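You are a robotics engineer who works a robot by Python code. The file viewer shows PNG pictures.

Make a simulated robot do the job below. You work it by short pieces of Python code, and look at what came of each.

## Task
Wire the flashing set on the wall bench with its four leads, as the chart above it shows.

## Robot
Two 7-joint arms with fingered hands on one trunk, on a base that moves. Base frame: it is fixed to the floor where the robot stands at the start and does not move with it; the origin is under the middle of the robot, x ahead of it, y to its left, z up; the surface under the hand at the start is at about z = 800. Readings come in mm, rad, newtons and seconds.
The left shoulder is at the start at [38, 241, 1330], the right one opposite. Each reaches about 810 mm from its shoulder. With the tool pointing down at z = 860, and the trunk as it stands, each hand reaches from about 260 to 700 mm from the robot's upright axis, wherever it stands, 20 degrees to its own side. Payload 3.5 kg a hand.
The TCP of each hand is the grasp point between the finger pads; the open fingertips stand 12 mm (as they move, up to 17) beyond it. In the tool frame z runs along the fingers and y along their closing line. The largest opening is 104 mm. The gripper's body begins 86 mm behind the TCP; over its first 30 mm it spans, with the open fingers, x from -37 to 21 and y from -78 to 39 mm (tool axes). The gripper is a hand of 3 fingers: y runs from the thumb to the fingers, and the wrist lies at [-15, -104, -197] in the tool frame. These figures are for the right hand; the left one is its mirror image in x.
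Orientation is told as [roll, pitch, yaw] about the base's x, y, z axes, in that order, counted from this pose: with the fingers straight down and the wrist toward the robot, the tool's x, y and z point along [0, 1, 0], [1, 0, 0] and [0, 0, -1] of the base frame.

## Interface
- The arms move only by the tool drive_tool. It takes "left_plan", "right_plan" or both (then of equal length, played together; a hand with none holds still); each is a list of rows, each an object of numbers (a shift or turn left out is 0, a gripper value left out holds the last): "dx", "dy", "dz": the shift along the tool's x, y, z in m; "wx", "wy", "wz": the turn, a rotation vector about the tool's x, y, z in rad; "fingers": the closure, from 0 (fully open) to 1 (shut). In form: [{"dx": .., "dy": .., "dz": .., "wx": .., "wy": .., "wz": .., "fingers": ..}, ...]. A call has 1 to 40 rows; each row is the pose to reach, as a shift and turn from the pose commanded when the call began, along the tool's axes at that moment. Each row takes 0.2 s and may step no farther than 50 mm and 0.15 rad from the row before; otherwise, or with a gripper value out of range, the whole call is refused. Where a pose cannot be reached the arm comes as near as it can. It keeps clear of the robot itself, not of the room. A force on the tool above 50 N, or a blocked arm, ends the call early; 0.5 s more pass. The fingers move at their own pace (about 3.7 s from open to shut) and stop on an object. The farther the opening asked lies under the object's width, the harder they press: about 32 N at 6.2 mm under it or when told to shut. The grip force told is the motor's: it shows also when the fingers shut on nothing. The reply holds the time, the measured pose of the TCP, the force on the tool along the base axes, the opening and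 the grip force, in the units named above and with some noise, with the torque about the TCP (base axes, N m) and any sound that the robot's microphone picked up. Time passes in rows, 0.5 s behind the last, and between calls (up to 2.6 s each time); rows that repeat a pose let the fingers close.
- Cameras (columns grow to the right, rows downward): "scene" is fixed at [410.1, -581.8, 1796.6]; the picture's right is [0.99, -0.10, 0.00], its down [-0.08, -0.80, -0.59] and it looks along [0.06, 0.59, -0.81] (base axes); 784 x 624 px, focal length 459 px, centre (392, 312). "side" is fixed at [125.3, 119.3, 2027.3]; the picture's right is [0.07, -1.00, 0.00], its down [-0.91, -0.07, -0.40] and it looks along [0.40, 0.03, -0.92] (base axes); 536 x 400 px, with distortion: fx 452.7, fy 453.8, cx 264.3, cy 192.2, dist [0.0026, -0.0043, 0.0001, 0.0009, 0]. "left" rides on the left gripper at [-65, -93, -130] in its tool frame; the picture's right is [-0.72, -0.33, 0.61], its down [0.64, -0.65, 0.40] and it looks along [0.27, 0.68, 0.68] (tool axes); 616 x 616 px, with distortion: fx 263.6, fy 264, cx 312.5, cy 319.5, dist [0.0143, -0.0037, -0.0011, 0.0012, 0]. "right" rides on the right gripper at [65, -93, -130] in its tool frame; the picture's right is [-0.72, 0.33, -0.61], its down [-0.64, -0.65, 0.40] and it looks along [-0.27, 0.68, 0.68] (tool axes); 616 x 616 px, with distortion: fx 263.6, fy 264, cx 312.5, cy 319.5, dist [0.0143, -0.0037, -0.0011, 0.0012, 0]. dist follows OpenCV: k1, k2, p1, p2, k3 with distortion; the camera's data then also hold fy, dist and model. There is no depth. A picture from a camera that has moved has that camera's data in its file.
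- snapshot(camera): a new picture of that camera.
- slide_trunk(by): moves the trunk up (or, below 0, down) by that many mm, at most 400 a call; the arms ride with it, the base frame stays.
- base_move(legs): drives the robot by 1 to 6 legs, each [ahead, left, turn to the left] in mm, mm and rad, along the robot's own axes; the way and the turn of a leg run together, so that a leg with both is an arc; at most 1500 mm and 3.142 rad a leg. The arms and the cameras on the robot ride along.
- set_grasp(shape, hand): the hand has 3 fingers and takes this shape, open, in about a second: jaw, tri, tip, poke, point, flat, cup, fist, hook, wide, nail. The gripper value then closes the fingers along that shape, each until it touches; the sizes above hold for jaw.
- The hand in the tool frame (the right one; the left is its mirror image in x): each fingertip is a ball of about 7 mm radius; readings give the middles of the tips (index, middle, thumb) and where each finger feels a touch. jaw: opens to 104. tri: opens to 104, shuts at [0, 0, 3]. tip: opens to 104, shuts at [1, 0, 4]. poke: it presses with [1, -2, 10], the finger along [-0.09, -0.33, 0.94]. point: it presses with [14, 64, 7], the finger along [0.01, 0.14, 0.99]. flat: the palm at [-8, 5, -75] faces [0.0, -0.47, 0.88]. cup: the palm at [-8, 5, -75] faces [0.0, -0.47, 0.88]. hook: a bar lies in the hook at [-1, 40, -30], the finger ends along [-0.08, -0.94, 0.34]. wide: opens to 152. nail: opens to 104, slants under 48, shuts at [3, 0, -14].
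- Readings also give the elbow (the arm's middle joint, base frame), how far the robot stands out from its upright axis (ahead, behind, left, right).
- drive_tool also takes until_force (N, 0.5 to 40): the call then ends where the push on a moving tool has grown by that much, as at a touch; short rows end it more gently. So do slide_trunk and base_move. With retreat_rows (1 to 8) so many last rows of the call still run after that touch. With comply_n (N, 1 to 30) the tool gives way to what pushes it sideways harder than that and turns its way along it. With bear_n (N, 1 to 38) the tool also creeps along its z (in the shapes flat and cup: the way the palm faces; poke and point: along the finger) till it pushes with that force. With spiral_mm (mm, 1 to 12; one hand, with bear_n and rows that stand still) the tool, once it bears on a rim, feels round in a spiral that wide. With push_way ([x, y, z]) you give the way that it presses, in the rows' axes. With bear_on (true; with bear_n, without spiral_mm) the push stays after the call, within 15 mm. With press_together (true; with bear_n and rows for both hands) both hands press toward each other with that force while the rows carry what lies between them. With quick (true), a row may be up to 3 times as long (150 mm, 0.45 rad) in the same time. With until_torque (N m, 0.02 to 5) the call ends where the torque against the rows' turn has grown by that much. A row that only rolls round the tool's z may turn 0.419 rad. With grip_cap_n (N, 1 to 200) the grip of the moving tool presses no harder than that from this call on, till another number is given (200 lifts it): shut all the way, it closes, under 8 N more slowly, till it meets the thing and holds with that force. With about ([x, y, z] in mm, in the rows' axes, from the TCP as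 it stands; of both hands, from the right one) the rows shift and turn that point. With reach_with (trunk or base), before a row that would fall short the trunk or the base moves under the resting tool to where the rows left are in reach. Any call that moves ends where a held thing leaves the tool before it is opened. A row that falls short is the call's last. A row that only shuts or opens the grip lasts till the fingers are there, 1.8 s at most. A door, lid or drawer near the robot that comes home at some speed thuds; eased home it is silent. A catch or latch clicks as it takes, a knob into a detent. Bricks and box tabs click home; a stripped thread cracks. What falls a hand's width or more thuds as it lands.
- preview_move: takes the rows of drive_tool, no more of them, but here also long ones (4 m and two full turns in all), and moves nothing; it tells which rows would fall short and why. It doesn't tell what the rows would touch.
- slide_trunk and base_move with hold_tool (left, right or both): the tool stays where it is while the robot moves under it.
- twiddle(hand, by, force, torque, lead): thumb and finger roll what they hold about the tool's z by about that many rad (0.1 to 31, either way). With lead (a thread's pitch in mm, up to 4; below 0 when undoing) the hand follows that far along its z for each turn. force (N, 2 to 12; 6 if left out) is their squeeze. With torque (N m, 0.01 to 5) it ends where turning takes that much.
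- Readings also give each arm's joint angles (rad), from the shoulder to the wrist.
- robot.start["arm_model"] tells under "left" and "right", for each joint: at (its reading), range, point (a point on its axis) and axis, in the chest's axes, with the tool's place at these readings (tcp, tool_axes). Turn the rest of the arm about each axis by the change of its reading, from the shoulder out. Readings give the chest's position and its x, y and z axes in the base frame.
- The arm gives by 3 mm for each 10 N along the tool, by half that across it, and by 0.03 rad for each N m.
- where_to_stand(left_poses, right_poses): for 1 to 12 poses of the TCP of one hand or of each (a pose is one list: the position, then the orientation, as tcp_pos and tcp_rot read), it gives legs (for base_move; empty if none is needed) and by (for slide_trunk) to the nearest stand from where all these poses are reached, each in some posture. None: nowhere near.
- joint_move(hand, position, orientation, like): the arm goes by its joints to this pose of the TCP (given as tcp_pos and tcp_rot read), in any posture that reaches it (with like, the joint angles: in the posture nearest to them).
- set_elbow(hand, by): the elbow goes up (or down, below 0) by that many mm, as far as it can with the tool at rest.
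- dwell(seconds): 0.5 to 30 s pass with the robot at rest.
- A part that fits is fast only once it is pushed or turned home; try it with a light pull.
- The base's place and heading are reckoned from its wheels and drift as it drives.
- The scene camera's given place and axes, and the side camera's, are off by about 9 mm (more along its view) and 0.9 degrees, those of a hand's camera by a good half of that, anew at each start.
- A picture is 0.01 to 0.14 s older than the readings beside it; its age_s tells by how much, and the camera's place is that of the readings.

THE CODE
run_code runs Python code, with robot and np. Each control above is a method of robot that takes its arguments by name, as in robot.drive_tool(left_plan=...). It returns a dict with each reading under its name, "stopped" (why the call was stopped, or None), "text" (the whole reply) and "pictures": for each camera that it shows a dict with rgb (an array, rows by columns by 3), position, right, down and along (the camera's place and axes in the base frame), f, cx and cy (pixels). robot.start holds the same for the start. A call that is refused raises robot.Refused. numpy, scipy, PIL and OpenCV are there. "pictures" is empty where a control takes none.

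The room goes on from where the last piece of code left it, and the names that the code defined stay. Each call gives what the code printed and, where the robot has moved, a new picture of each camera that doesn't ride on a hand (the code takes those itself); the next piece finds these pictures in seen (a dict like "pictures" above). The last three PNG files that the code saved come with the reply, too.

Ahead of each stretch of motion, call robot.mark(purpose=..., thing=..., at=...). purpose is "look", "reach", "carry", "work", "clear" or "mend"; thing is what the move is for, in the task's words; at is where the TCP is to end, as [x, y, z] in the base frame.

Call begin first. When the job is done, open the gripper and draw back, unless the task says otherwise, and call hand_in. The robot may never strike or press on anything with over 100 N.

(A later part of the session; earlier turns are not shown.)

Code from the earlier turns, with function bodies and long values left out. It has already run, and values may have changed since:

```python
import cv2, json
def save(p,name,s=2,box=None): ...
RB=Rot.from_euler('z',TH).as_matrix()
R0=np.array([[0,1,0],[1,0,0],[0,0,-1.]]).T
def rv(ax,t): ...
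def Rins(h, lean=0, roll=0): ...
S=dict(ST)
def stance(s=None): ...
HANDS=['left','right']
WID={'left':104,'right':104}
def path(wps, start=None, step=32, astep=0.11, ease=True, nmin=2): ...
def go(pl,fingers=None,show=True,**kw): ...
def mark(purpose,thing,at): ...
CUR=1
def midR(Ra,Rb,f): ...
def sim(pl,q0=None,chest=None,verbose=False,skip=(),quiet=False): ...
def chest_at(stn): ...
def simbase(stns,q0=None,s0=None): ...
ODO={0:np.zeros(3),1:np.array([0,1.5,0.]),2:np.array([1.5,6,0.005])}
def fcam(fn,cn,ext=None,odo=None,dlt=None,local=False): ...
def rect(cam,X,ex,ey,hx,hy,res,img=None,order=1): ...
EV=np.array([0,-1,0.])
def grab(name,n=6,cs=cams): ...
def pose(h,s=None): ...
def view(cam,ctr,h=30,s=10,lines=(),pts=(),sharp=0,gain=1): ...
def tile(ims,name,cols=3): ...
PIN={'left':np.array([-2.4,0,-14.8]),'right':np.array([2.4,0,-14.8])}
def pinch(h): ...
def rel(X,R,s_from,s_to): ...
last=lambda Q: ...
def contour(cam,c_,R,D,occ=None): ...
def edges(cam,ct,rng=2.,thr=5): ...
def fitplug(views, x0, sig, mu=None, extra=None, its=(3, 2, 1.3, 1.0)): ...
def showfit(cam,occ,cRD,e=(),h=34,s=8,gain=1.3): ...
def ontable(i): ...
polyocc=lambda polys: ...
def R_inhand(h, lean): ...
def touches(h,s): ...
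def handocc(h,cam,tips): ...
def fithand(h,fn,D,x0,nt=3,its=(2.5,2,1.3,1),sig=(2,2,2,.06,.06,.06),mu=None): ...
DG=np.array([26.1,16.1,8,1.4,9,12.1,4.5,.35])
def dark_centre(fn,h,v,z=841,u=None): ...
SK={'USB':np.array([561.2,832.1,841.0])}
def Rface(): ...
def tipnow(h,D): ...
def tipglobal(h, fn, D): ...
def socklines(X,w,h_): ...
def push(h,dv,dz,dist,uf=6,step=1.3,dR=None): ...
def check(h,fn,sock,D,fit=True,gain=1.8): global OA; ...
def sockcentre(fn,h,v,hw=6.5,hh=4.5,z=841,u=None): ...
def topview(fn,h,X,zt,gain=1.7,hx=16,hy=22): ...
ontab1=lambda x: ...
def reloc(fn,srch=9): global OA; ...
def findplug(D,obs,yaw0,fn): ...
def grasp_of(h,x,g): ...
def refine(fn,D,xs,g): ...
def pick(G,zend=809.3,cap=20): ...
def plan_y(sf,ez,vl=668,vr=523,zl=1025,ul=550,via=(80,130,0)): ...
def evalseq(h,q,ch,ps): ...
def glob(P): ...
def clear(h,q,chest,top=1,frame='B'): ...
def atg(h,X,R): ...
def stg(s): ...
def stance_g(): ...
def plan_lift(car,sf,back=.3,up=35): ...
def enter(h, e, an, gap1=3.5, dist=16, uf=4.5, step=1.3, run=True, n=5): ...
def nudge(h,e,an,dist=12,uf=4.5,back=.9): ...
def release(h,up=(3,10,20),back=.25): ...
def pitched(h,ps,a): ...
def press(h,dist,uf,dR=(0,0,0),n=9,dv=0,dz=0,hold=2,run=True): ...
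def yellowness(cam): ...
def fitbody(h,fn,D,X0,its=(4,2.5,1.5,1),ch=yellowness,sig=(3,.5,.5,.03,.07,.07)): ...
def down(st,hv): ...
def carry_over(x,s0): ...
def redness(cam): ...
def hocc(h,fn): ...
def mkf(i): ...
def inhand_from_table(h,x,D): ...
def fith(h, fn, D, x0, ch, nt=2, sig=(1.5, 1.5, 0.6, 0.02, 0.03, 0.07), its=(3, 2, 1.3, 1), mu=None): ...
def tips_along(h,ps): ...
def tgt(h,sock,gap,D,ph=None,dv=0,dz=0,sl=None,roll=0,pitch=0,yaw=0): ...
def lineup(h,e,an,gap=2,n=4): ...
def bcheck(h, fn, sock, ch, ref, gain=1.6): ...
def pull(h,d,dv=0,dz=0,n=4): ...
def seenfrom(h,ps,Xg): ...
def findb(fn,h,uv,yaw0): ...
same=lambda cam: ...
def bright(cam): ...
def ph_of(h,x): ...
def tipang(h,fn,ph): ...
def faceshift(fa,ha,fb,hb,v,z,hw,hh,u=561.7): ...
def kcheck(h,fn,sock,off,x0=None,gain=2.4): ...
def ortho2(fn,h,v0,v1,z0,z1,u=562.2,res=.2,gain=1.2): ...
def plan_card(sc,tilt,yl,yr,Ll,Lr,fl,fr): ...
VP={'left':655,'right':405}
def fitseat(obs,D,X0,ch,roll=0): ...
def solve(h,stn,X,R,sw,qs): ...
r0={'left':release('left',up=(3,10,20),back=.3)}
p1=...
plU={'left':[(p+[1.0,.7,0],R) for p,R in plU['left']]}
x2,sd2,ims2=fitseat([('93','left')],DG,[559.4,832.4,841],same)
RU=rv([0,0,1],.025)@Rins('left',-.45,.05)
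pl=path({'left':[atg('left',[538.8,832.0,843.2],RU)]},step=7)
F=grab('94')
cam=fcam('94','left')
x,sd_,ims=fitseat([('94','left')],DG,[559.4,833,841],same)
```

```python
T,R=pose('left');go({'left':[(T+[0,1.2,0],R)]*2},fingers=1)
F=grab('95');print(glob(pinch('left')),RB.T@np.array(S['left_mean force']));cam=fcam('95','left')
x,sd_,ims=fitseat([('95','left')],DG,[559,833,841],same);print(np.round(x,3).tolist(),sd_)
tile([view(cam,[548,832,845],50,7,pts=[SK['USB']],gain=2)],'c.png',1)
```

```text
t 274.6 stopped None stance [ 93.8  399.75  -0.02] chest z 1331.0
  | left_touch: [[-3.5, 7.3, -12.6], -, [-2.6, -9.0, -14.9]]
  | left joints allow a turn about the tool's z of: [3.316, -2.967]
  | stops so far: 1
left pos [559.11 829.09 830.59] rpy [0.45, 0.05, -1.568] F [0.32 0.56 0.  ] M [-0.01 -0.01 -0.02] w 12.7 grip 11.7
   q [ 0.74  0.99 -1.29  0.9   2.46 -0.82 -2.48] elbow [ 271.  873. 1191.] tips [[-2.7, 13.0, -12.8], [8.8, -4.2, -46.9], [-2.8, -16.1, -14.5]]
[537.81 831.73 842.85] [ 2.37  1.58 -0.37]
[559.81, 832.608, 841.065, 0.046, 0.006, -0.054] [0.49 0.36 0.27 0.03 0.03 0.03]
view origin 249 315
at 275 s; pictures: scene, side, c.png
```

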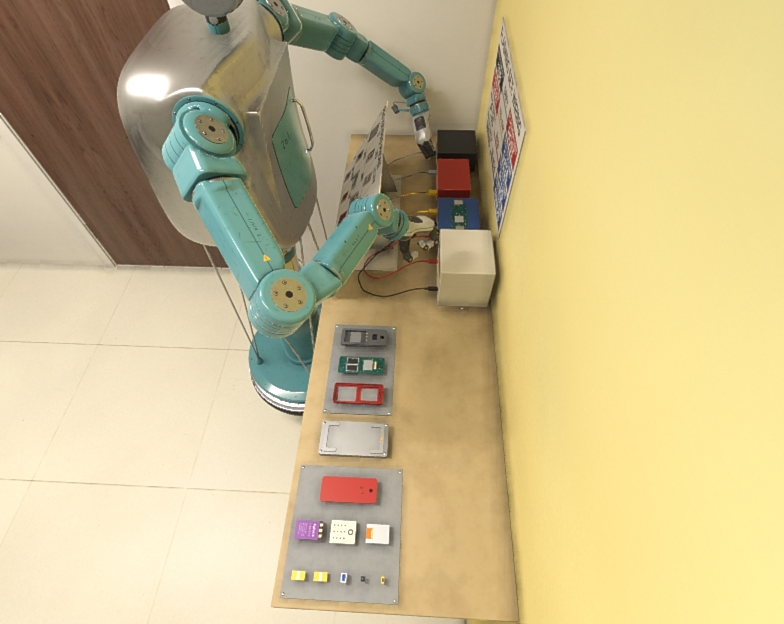

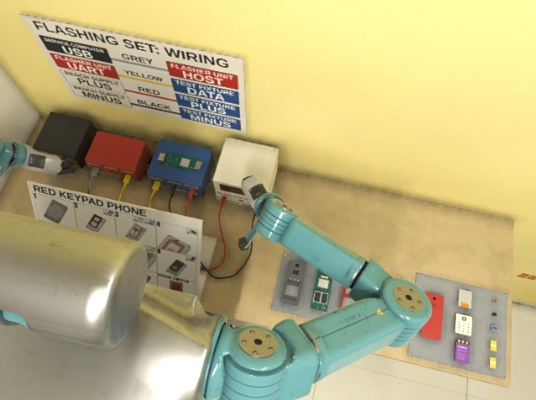

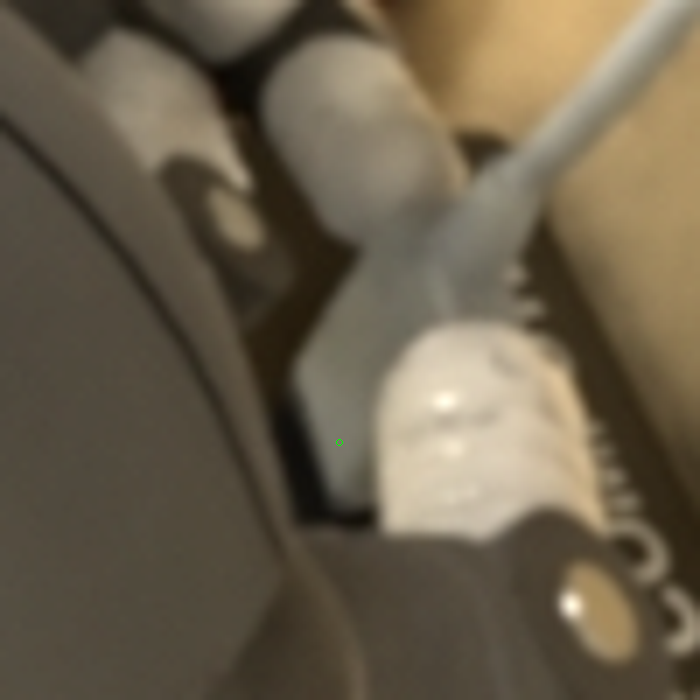

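```python
mark('work','grey lead plug in the computer USB socket',pose('left')[0]+[4,0,0])
T,R=pose('left');Rf=Rface();n=11
fs=[0,0,.03]+[i/n for i in range(1,n+1)]+[1,1,1]
ps=[(T+Rf@np.array([13*f,1.9*f,.9*f]),R) for f in fs];sim({'left':ps});P0=pinch('left')
go({'left':ps},fingers=1,until_force=17);print(pinch('left')-P0,RB.T@np.array(S['left_mean force']))
F=grab('96');print(glob(pinch('left')));cam=fcam('96','left')
x,sd_,ims=fitseat([('96','left')],DG,[560.7,832.6,841],same);print(np.round(x,3).tolist(),sd_)
tile([topview(fn,'left',[561.2,832.5,841],845,gain=2) for fn in ('94','95','96')],'b.png',3)
tile([view(cam,[548,832,845],50,7,pts=[SK['USB']],gain=2)],'c.png',1)
```

```text
left 17 rows, unreached 0 margin (0.42, 5, 0) dq 0.02 end q [ 0.73  0.93 -1.19  0.8   2.37 -0.89 -2.47] elbow [ 280.  861. 1181.] [(-2.3, 'blk', 'mid', 13), (21.4, 'lwall', 'wrist', 13), (30.9, 'red', 'fing', 13), (35.1, 'table', 'tip', 0)]
arm-arm 462
t 278.3 stopped stopped in row 16 (left hand): the force on the tool changed by as much as was asked; the commanded pose now lies on the row's line, as far along as the tool got stance [ 93.9  399.77  -0.03] chest z 1330.0
  | left_mean force: [-16.53, -2.39, 0.3]
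  | left_touch: [[-2.3, 7.2, -8.0], -, [-3.2, -9.4, -12.8]]
  | right_mean force: [-0.28, -0.72, 0.36]
  | left joints allow a turn about the tool's z of: [3.316, -6.283]
  | stops so far: 1
  | stopped in row 16 (left hand): the force on the tool changed by as much as was asked; the commanded pose now lies on the row's line, as far along as the tool got
left pos [563.78 829.08 829.76] rpy [0.443, 0.048, -1.576] F [-1.82 -1.91  3.7 ] M [-0.01 -0.03  0.  ] w 10.0 grip 22.0
   q [ 0.76  0.96 -1.28  0.85  2.44 -0.86 -2.48] elbow [ 279.  865. 1188.] tips [[-4.7, 12.2, -13.2], [9.5, -2.9, -59.1], [-4.7, -13.2, -15.7]]
[ 4.75  0.08 -0.77] [-15.94  -4.99   0.3 ]
[542.56 831.92 842.09]
[559.977, 833.475, 840.894, 0.045, -0.085, 0.019] [0.45 0.39 0.27 0.03 0.02 0.03]
view origin 251 310
at 278 s; pictures: scene, side, b.png, c.png
```

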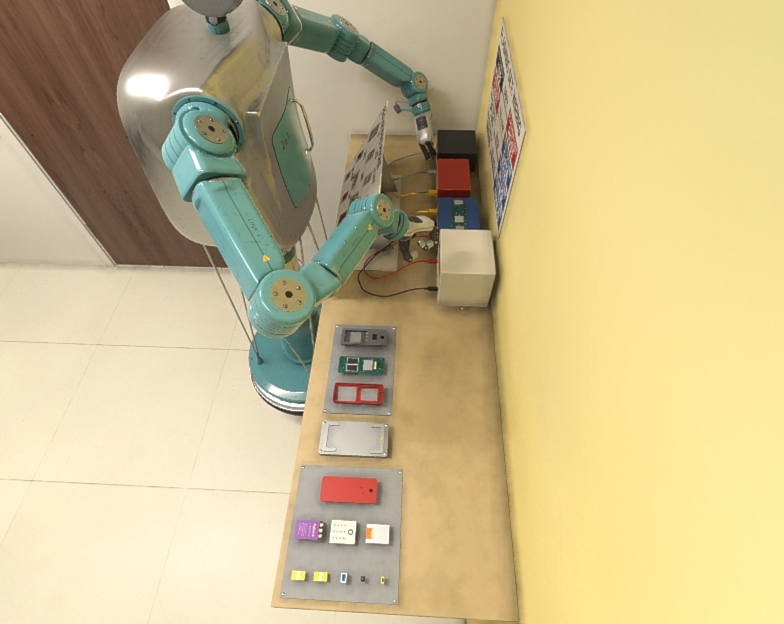

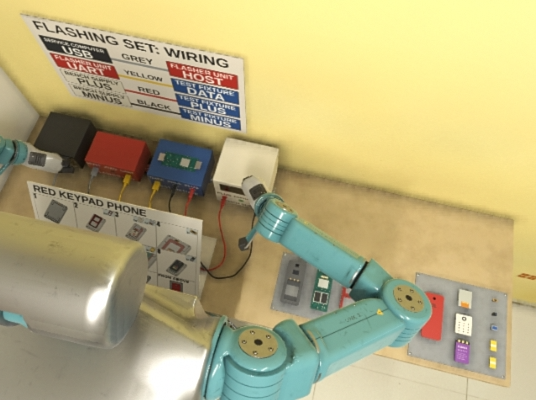

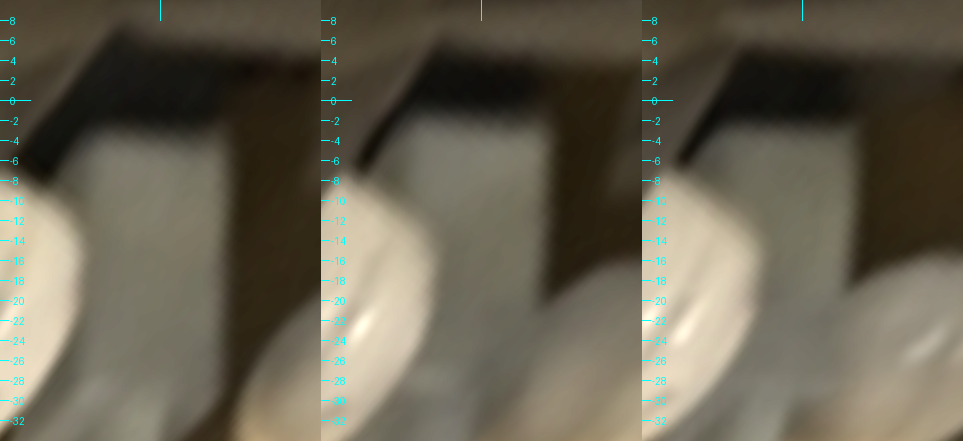

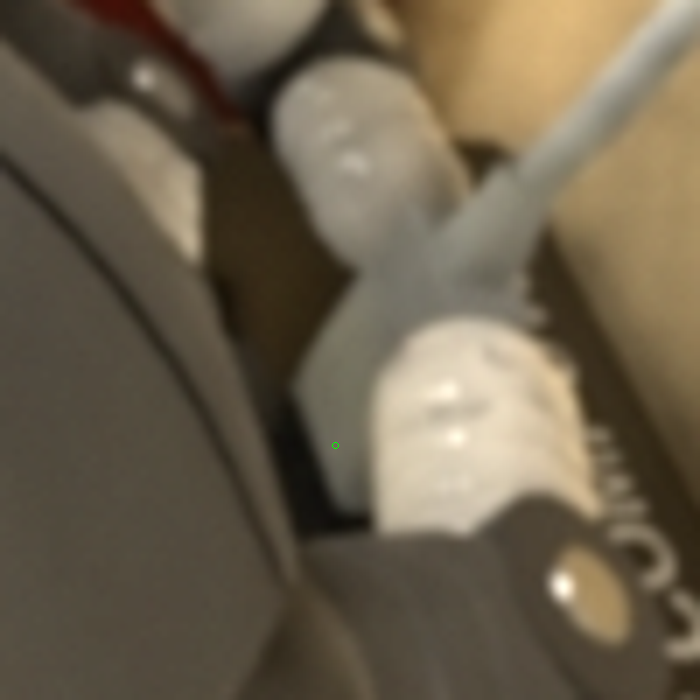

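```python
def facerect(fn,ctr=[561.2,850,835],hx=70,hy=45,res=.2):
    return rect(fcam(fn,'left'),ctr,EV,np.array([0,0,-1.]),hx,hy,res,order=3).astype(np.float32)
ims=[]
for fn in ('93','94','95','96'):
    im=np.clip(facerect(fn)*2,0,255).astype(np.uint8);im[::50,:,1]=160;im[:,::50,1]=160;ims.append(im)
tile(ims,'a.png',2)
```

```text
at 278 s; pictures: a.png
```

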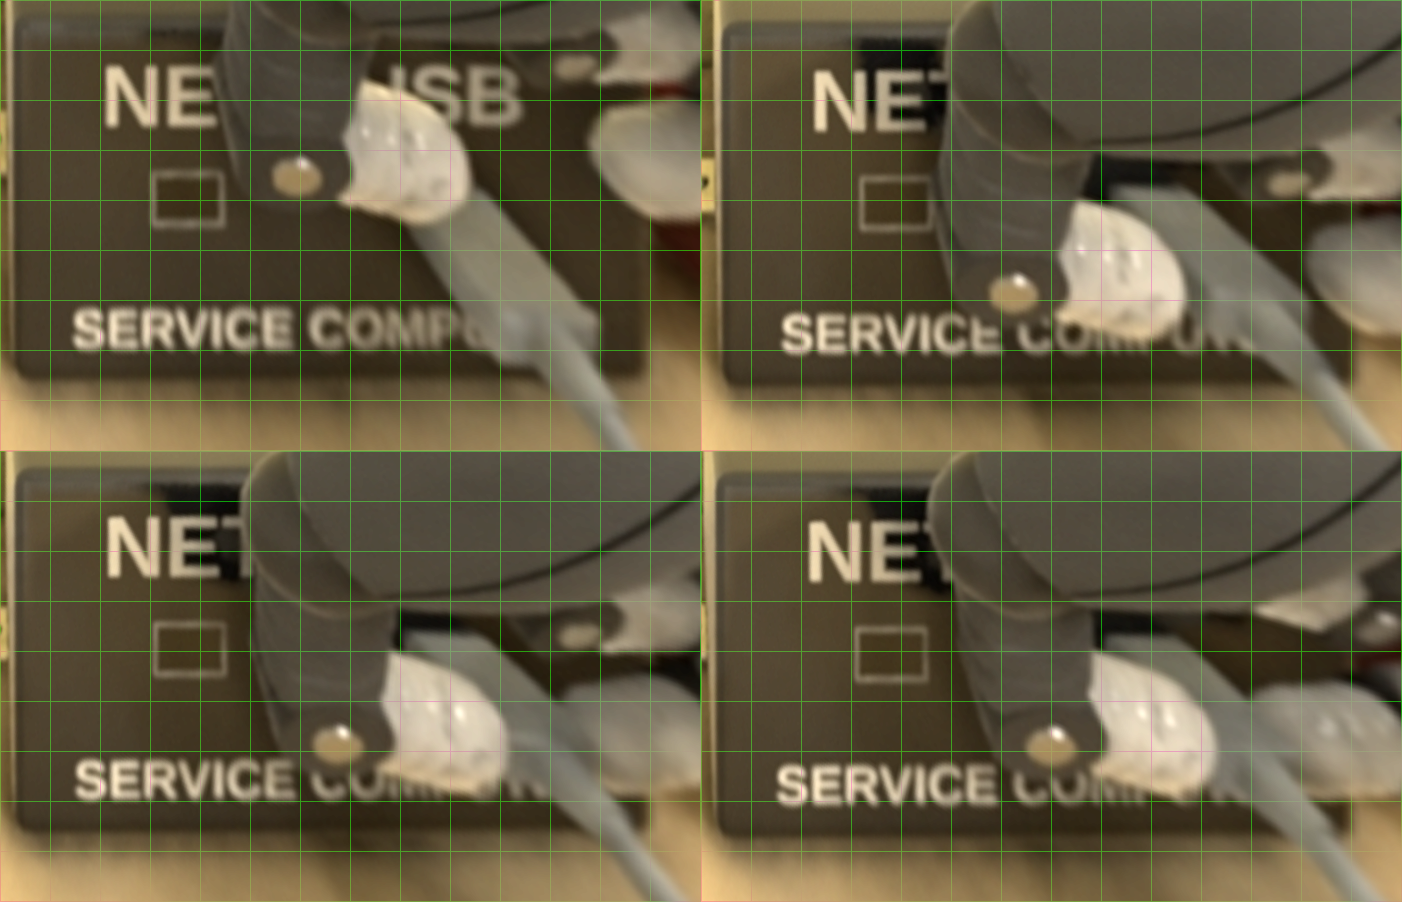

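```python
press('left',8.3,16,n=7,dv=0,dz=1.8,hold=3)
print(RB.T@np.array(S['left_mean force']))
F=grab('97');print(glob(pinch('left')));cam=fcam('97','left')
x,sd_,ims=fitseat([('97','left')],DG,[560.7,832.6,841],same);print(np.round(x,3).tolist(),sd_)
def regface(fn,ref='94'):
    a=facerect(ref).mean(2);b_=facerect(fn);sh=[]
    for (x0,y0,x1,y1) in ((100,60,215,245),(70,305,260,365)):
        m=cv2.matchTemplate(b_.mean(2)[y0-15:y1+15,x0-15:x1+15],a[y0:y1,x0:x1],cv2.TM_CCOEFF_NORMED);m=cv2.resize(m,None,fx=10,fy=10,interpolation=cv2.INTER_CUBIC)
        j,i=np.unravel_index(m.argmax(),m.shape);sh.append([(i+.5)/10-.5-15,(j+.5)/10-.5-15])
    sh=np.mean(sh,0);im=cv2.warpAffine(b_,np.float32([[1,0,-sh[0]],[0,1,-sh[1]]]),b_.shape[1::-1])[150:300,370:570]
    im=np.clip(cv2.resize(im,None,fx=3,fy=3,interpolation=cv2.INTER_CUBIC)*2.4,0,255).astype(np.uint8);im[::30,::3,1]=200;im[::3,::30,1]=200;return im
tile([regface(f) for f in ('94','95','96','97')],'a.png',2)
```

```text
left 10 rows, unreached 0 margin (0.44, 5, 0) dq 0.01 end q [ 0.75  0.93 -1.21  0.8   2.37 -0.89 -2.46] elbow [ 282.  860. 1181.] [(-2.5, 'blk', 'mid', 6), (22.2, 'lwall', 'wrist', 0), (30.6, 'red', 'fing', 6), (34.7, 'table', 'tip', 0)]
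arm-arm 462
t 280.4 stopped None stance [ 93.7  399.74  -0.02] chest z 1330.2
  | left_mean force: [-17.81, -1.73, 1.56]
  | left_touch: [[-2.3, 7.9, -8.5], -, [-2.9, -7.8, -10.3]]
  | right_mean force: [-0.29, -0.2, 0.17]
  | left joints allow a turn about the tool's z of: [3.316, -6.283]
  | stops so far: 1
left pos [564.21 829.06 829.63] rpy [0.434, 0.049, -1.584] F [-17.44  -4.94   1.5 ] M [-0.05 -0.14 -0.02] w 10.1 grip 21.7
   q [ 0.77  0.94 -1.28  0.81  2.43 -0.89 -2.48] elbow [ 283.  863. 1184.] tips [[-4.7, 12.2, -13.2], [9.5, -2.9, -59.1], [-4.7, -13.2, -15.7]]
no snap [ 0.53  0.04 -0.05] F [-17.44  -4.94   1.5 ]
[-17.31  -4.55   1.56]
[543.09 831.97 842.03]
[560.085, 833.421, 840.9, 0.049, -0.073, 0.02] [0.45 0.42 0.27 0.03 0.02 0.03]
at 280 s; pictures: scene, side, a.png
```

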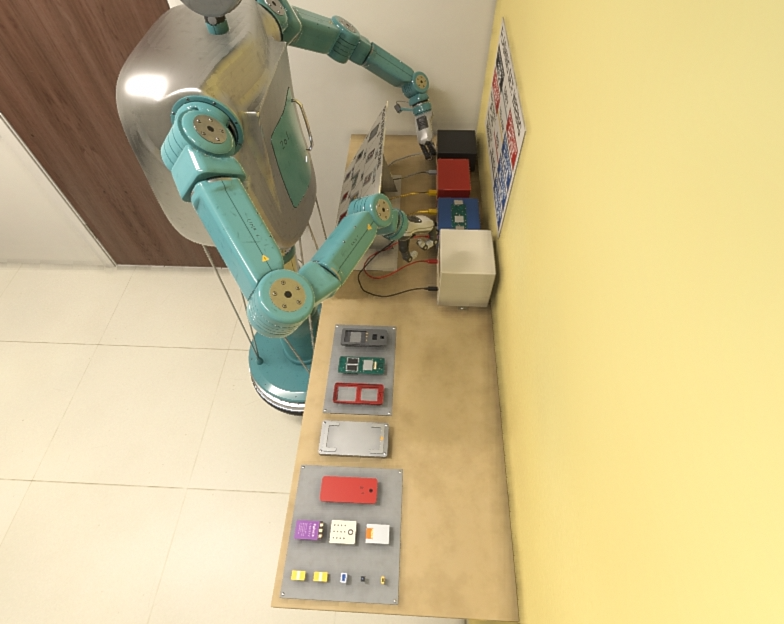

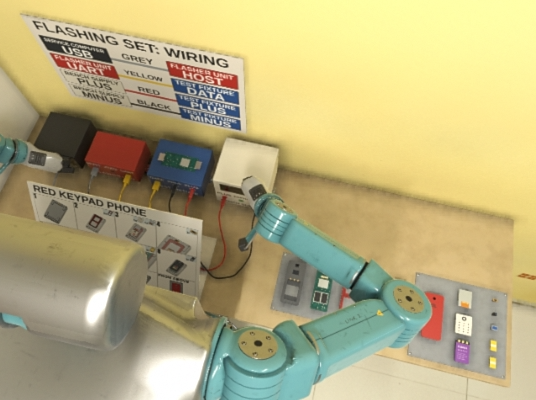

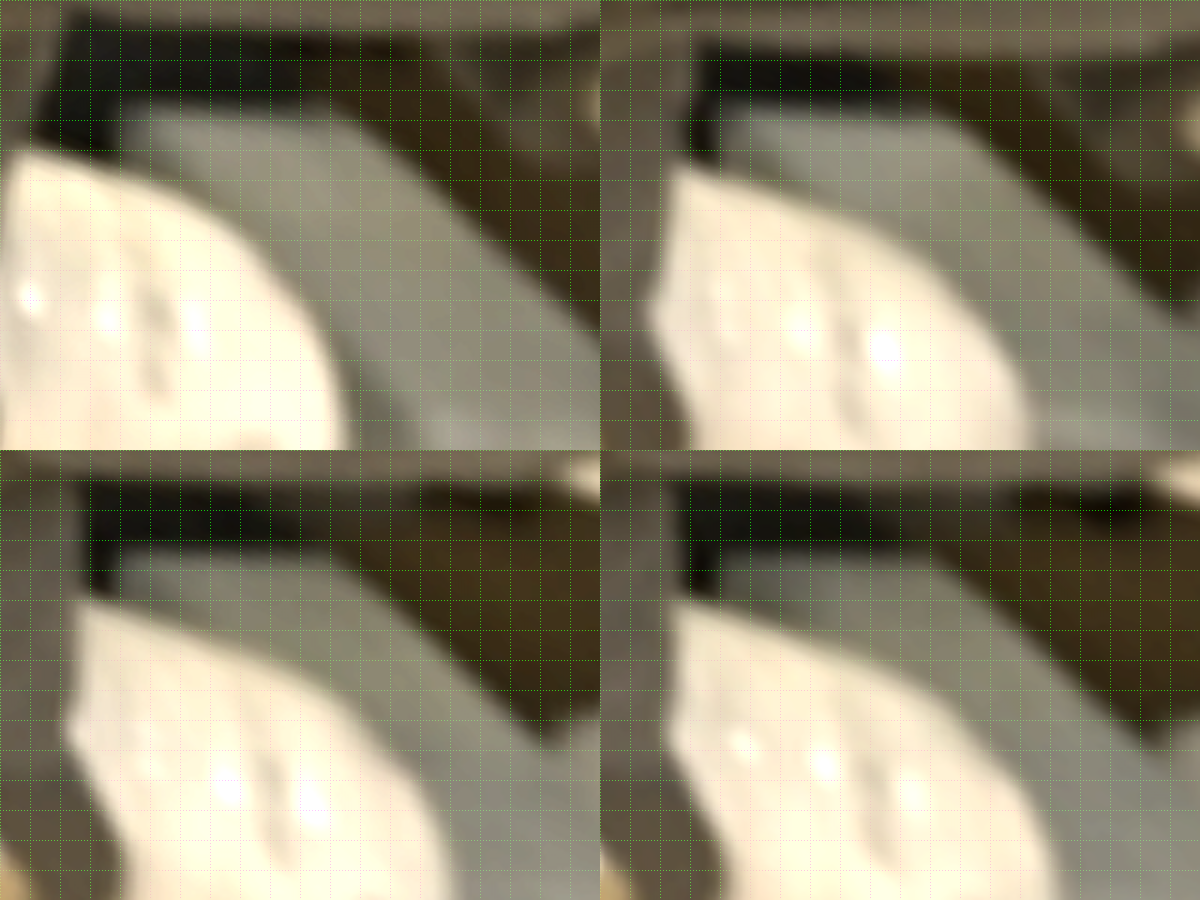

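```python
press('left',.5,8,n=3,dv=-2.8,dz=.9,hold=3)
print(RB.T@np.array(S['left_mean force']))
F=grab('98');print(glob(pinch('left')));cam=fcam('98','left')
x,sd_,ims=fitseat([('98','left')],DG,[560.7,832.6,841],same);print(np.round(x,3).tolist(),sd_)
tile([regface(f) for f in ('94','96','97','98')],'a.png',2)
```

```text
left 6 rows, unreached 0 margin (0.45, 5, 0) dq 0.02 end q [ 0.75  0.95 -1.24  0.84  2.38 -0.88 -2.46] elbow [ 277.  864. 1184.] [(4.7, 'blk', 'mid', 2), (22.9, 'lwall', 'wrist', 0), (32.6, 'red', 'fing', 2), (34.7, 'table', 'tip', 0)]
arm-arm 463
t 281.8 stopped None stance [ 93.8  399.75  -0.02] chest z 1330.2
  | left_mean force: [-17.28, 2.1, 0.95]
  | left_touch: [[-3.7, 8.0, -8.8], -, [-2.9, -7.4, -11.4]]
  | right_mean force: [0.32, 0.13, 0.39]
  | left joints allow a turn about the tool's z of: [3.316, -6.283]
  | stops so far: 1
left pos [564.77 828.93 829.85] rpy [0.433, 0.051, -1.581] F [-17.53  -1.82   1.4 ] M [ 0.01 -0.12 -0.08] w 10.1 grip 21.7
   q [ 0.77  0.95 -1.28  0.82  2.42 -0.87 -2.47] elbow [ 280.  865. 1185.] tips [[-4.7, 12.2, -13.2], [9.5, -2.9, -59.1], [-4.7, -13.2, -15.7]]
no snap [ 0.58 -0.18  0.23] F [-17.53  -1.82   1.4 ]
[-17.39  -0.68   0.95]
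[543.67 831.81 842.26]
[560.26, 833.524, 840.924, 0.04, -0.056, 0.025] [0.44 0.4  0.27 0.03 0.02 0.03]
at 282 s; pictures: scene, side, a.png
```

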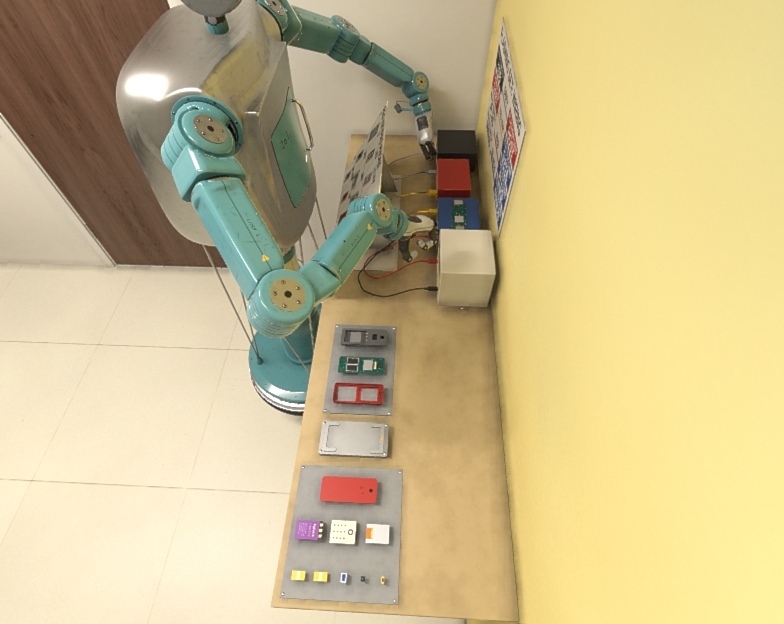

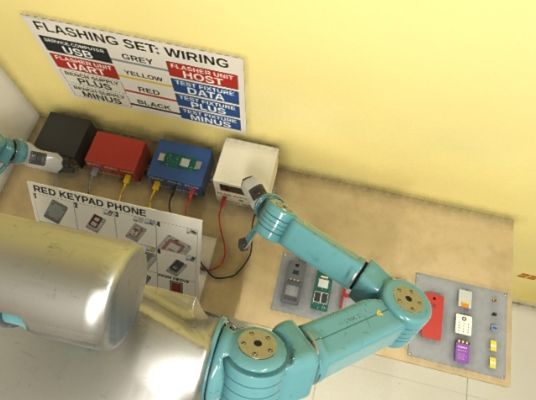

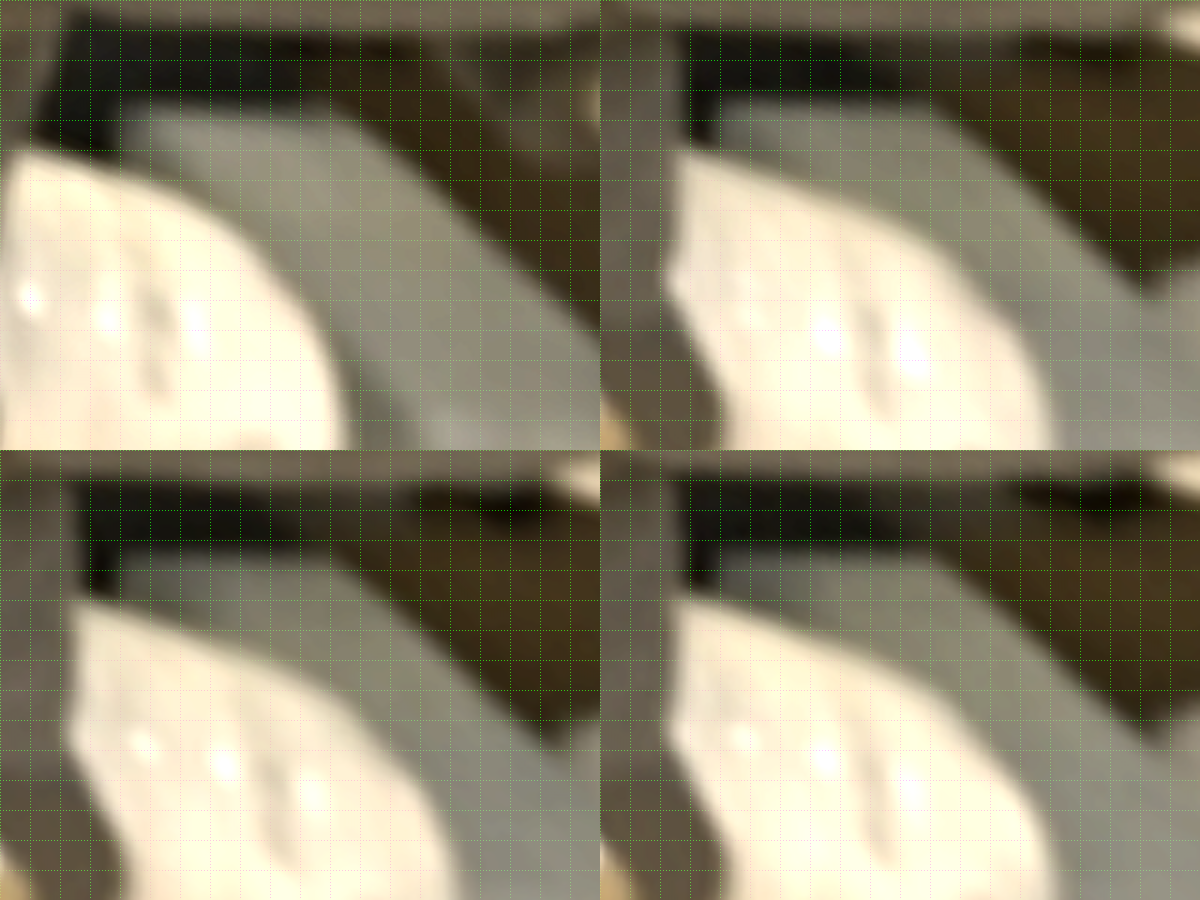

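```python
pull('left',10.8,dv=1.0,dz=-1.0)
F=grab('99');print(glob(pinch('left')))
x,sd_,ims=fitseat([('99','left')],DG,[560.7,832.6,841],same);print(np.round(x,3).tolist(),sd_)
tile([regface(f) for f in ('98','99')],'a.png',2)
```

```text
t 283.1 stopped None stance [ 93.8  399.75  -0.03] chest z 1330.8
  | left_mean force: [0.13, 1.51, 0.28]
  | left_touch: [[-1.5, 6.5, -9.3], -, [-1.8, -8.4, -10.6]]
  | right_mean force: [-0.05, 0.15, 0.27]
  | left joints allow a turn about the tool's z of: [3.316, -6.283]
  | stops so far: 1
left pos [563.82 828.91 830.43] rpy [0.441, 0.049, -1.575] F [ 0.03  1.73 -0.5 ] M [-0.08  0.02 -0.02] w 9.8 grip 21.3
   q [ 0.75  0.96 -1.27  0.86  2.43 -0.85 -2.47] elbow [ 278.  868. 1187.] tips [[-4.7, 12.2, -13.2], [9.5, -2.9, -59.1], [-4.3, -14.1, -15.1]]
moved [-0.95 -0.03  0.58] F [-0.11  1.51  0.28]
[542.63 831.73 842.78]
[560.367, 833.289, 840.92, 0.045, -0.011, -0.003] [0.45 0.43 0.27 0.03 0.02 0.03]
at 283 s; pictures: scene, side, a.png
```

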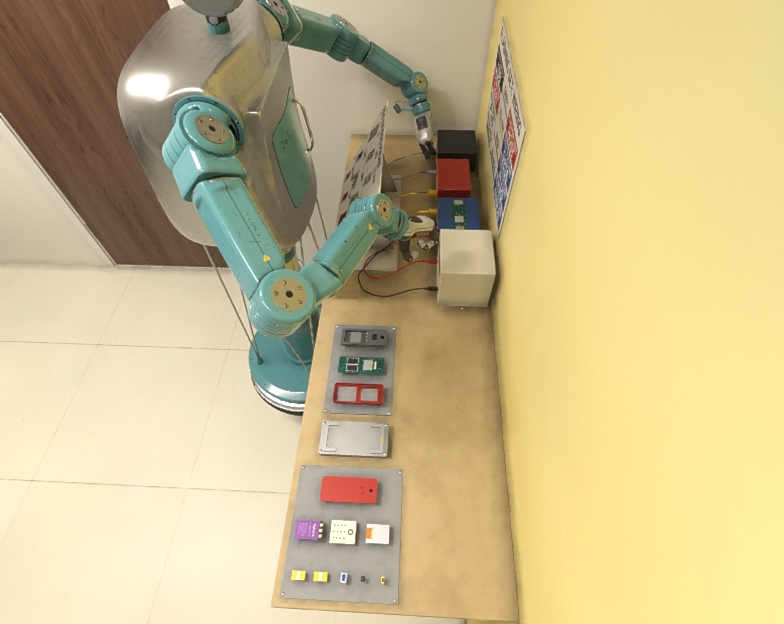

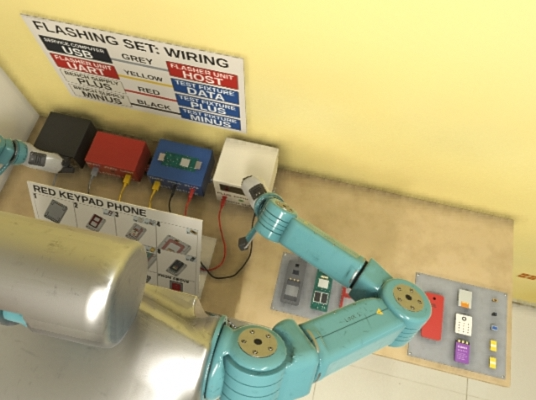

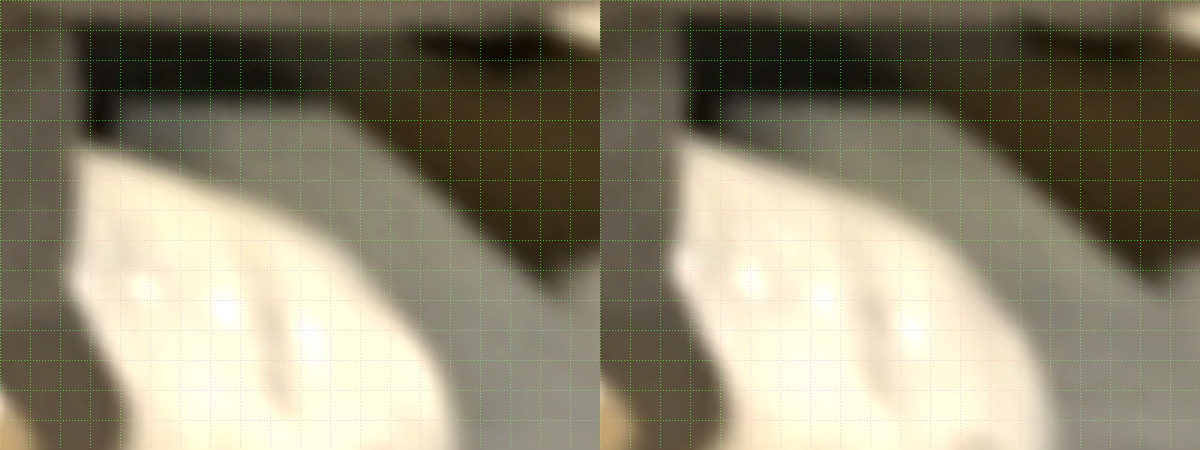

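```python
pull('left',2.0,dv=.4,n=2)
F=grab('100');print(glob(pinch('left')))
tile([regface(f) for f in ('99','100')],'a.png',2)
save(F['right']['rgb'],'b.png',2)
def plan2(sc,Lmid,Ll,fl,Lr,fr,tilt=20,yl=-.1,yr=.35,verbose=False):
    Rp_={h:rv([0,0,1],y_)@rv([0,1,0],-np.radians(tilt))@R0 for h,y_ in (('left',yl),('right',yr))}
    WID.update(left=26,right=21)
    r0={'left':release('left',up=(3,10,20),back=.3)};r0['left']=[(p+[1,0,0],R) for p,R in r0['left']];r0['right']=[pose('right')]*len(r0['left'])
    Rr=rv([0,0,1],ODO[CUR][2])@r0['right'][0][1];Pr=glob(pinch('right'))
    p2=path({'left':[atg('left',Lmid,midR(RU,Rp_['left'],fl*.35)),atg('left',Ll,midR(RU,Rp_['left'],fl))],
             'right':[atg('right',Pr+(np.array(Lr)-Pr)*.35,midR(Rr,Rp_['right'],fr*.35)),atg('right',Lr,midR(Rr,Rp_['right'],fr))]},start=last(r0),step=22)
    pl={h:r0[h]+p2[h] for h in HANDS};q=last(sim(pl,verbose=verbose))
    SC=stg(sc);simbase([SC],q);ch=chest_at(SC);st={h:rel(*pl[h][-1],stance(),SC) for h in HANDS}
    print({h:glob(st[h][0]+st[h][1]@PIN[h]).round() for h in HANDS})
    p3=path({h:[atg(h,[222,VP[h]+(25 if h=='left' else -15),862],Rp_[h]),atg(h,[236,VP[h],832],Rp_[h])] for h in HANDS},start=st,step=28);WID.update(left=0,right=0);q=last(sim(p3,q,ch))
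    p4=path({h:[atg(h,[255+d_,VP[h],832],Rp_[h])] for h,d_ in (('left',64),('right',44))},start=last(p3),step=10);sim(p4,q,ch,skip=('card',));WID.update(left=26,right=21)
    return pl,SC,Rp_
print(VP)
pl,SC,Rp_=plan2([-200,380,0],[522,838,895],[490,850,905],.6,[500,240,960],.8)
```

```text
t 284.0 stopped None stance [ 93.8  399.75  -0.03] chest z 1330.8
  | left_mean force: [4.54, 0.78, 0.35]
  | left_touch: [[-2.5, 7.2, -9.4], -, [-2.6, -9.0, -11.2]]
  | right_mean force: [-0.1, 0.34, -0.04]
  | left joints allow a turn about the tool's z of: [3.316, -6.283]
  | stops so far: 1
left pos [563.73 828.11 830.96] rpy [0.443, 0.047, -1.575] F [ 4.61  0.95 -0.1 ] M [-0.08  0.04  0.06] w 9.7 grip 22.4
   q [ 0.75  0.97 -1.27  0.87  2.43 -0.85 -2.47] elbow [ 276.  869. 1187.] tips [[-4.7, 12.2, -13.2], [9.5, -2.9, -59.1], [-4.3, -14.1, -15.1]]
moved [-0.09 -0.8   0.53] F [4.36 1.49 0.35]
[542.54 830.95 843.3 ]
{'left': 655, 'right': 405}
left 17 rows, unreached 0 margin (0.11, 5, 14) dq 0.15 end q [-0.16  1.25 -0.4   1.5   2.67 -0.32 -1.97] elbow [ 150.  921. 1220.] [(4.4, 'blk', 'mid', 0), (12.6, 'lwall', 'fore', 13), (28.7, 'red', 'fing', 0), (35.3, 'table', 'tip', 0)]
right 17 rows, unreached 0 margin (0.34, 4, 7) dq 0.06 end q [ 0.53  0.92 -1.19  2.15 -0.06 -0.86  1.07] elbow [ 221.  -69. 1154.] [(39.1, 'psu', 'dip', 16), (85.4, 'card', 'cam', 16), (146.1, 'table', 'thumb', 16), (147.2, 'splug', 'tip', 16)]
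arm-arm 465
base path {'left': (16.1, 'lwall', 'fore', 0, np.float64(0.0)), 'right': (39.1, 'psu', 'dip', 0, np.float64(0.0))}
{'left': array([198., 839., 905.]), 'right': array([209., 229., 960.])}
left 11 rows, unreached 0 margin (0.24, 5, 7) dq 0.14 end q [ 0.23  0.86 -0.98  1.63  2.57  0.55 -1.53] elbow [ -94.  845. 1121.] [(13.7, 'card', 'dip', 10), (29.6, 'table', 'tip', 10), (32.4, 'lwall', 'fore', 0), (146.6, 'gus', 'fing', 10)]
right 11 rows, unreached 0 margin (0.37, 4, 0) dq 0.11 end q [ 0.45  0.21 -1.25  1.38 -0.52 -0.77  1.29] elbow [ -43.  113. 1057.] [(14.5, 'card', 'dip', 10), (29.7, 'table', 'tip', 10), (146.6, 'gus', 'fing', 10), (267.5, 'fplug', 'fing', 10)]
arm-arm 144
left 11 rows, unreached 0 margin (0.18, 5, 9) dq 0.04 end q [ 0.57  0.76 -1.23  1.34  2.68  0.46 -1.47] elbow [ -22.  819. 1129.] [(19.7, 'table', 'thumb', 6), (69.1, 'gus', 'fing', 10), (104.6, 'lwall', 'elbow', 0), (206.1, 'dataplug', 'fing', 10)]
right 11 rows, unreached 0 margin (0.53, 2, 9) dq 0.03 end q [ 0.58  0.13 -1.23  1.14 -0.43 -0.63  1.28] elbow [  -6.  137. 1074.] [(19.7, 'table', 'thumb', 8), (86.4, 'gus', 'fing', 10), (204.9, 'fplug', 'fing', 10), (213.4, 'splug', 'fing', 10)]
arm-arm 144
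at 284 s; pictures: scene, side, a.png, b.png
```

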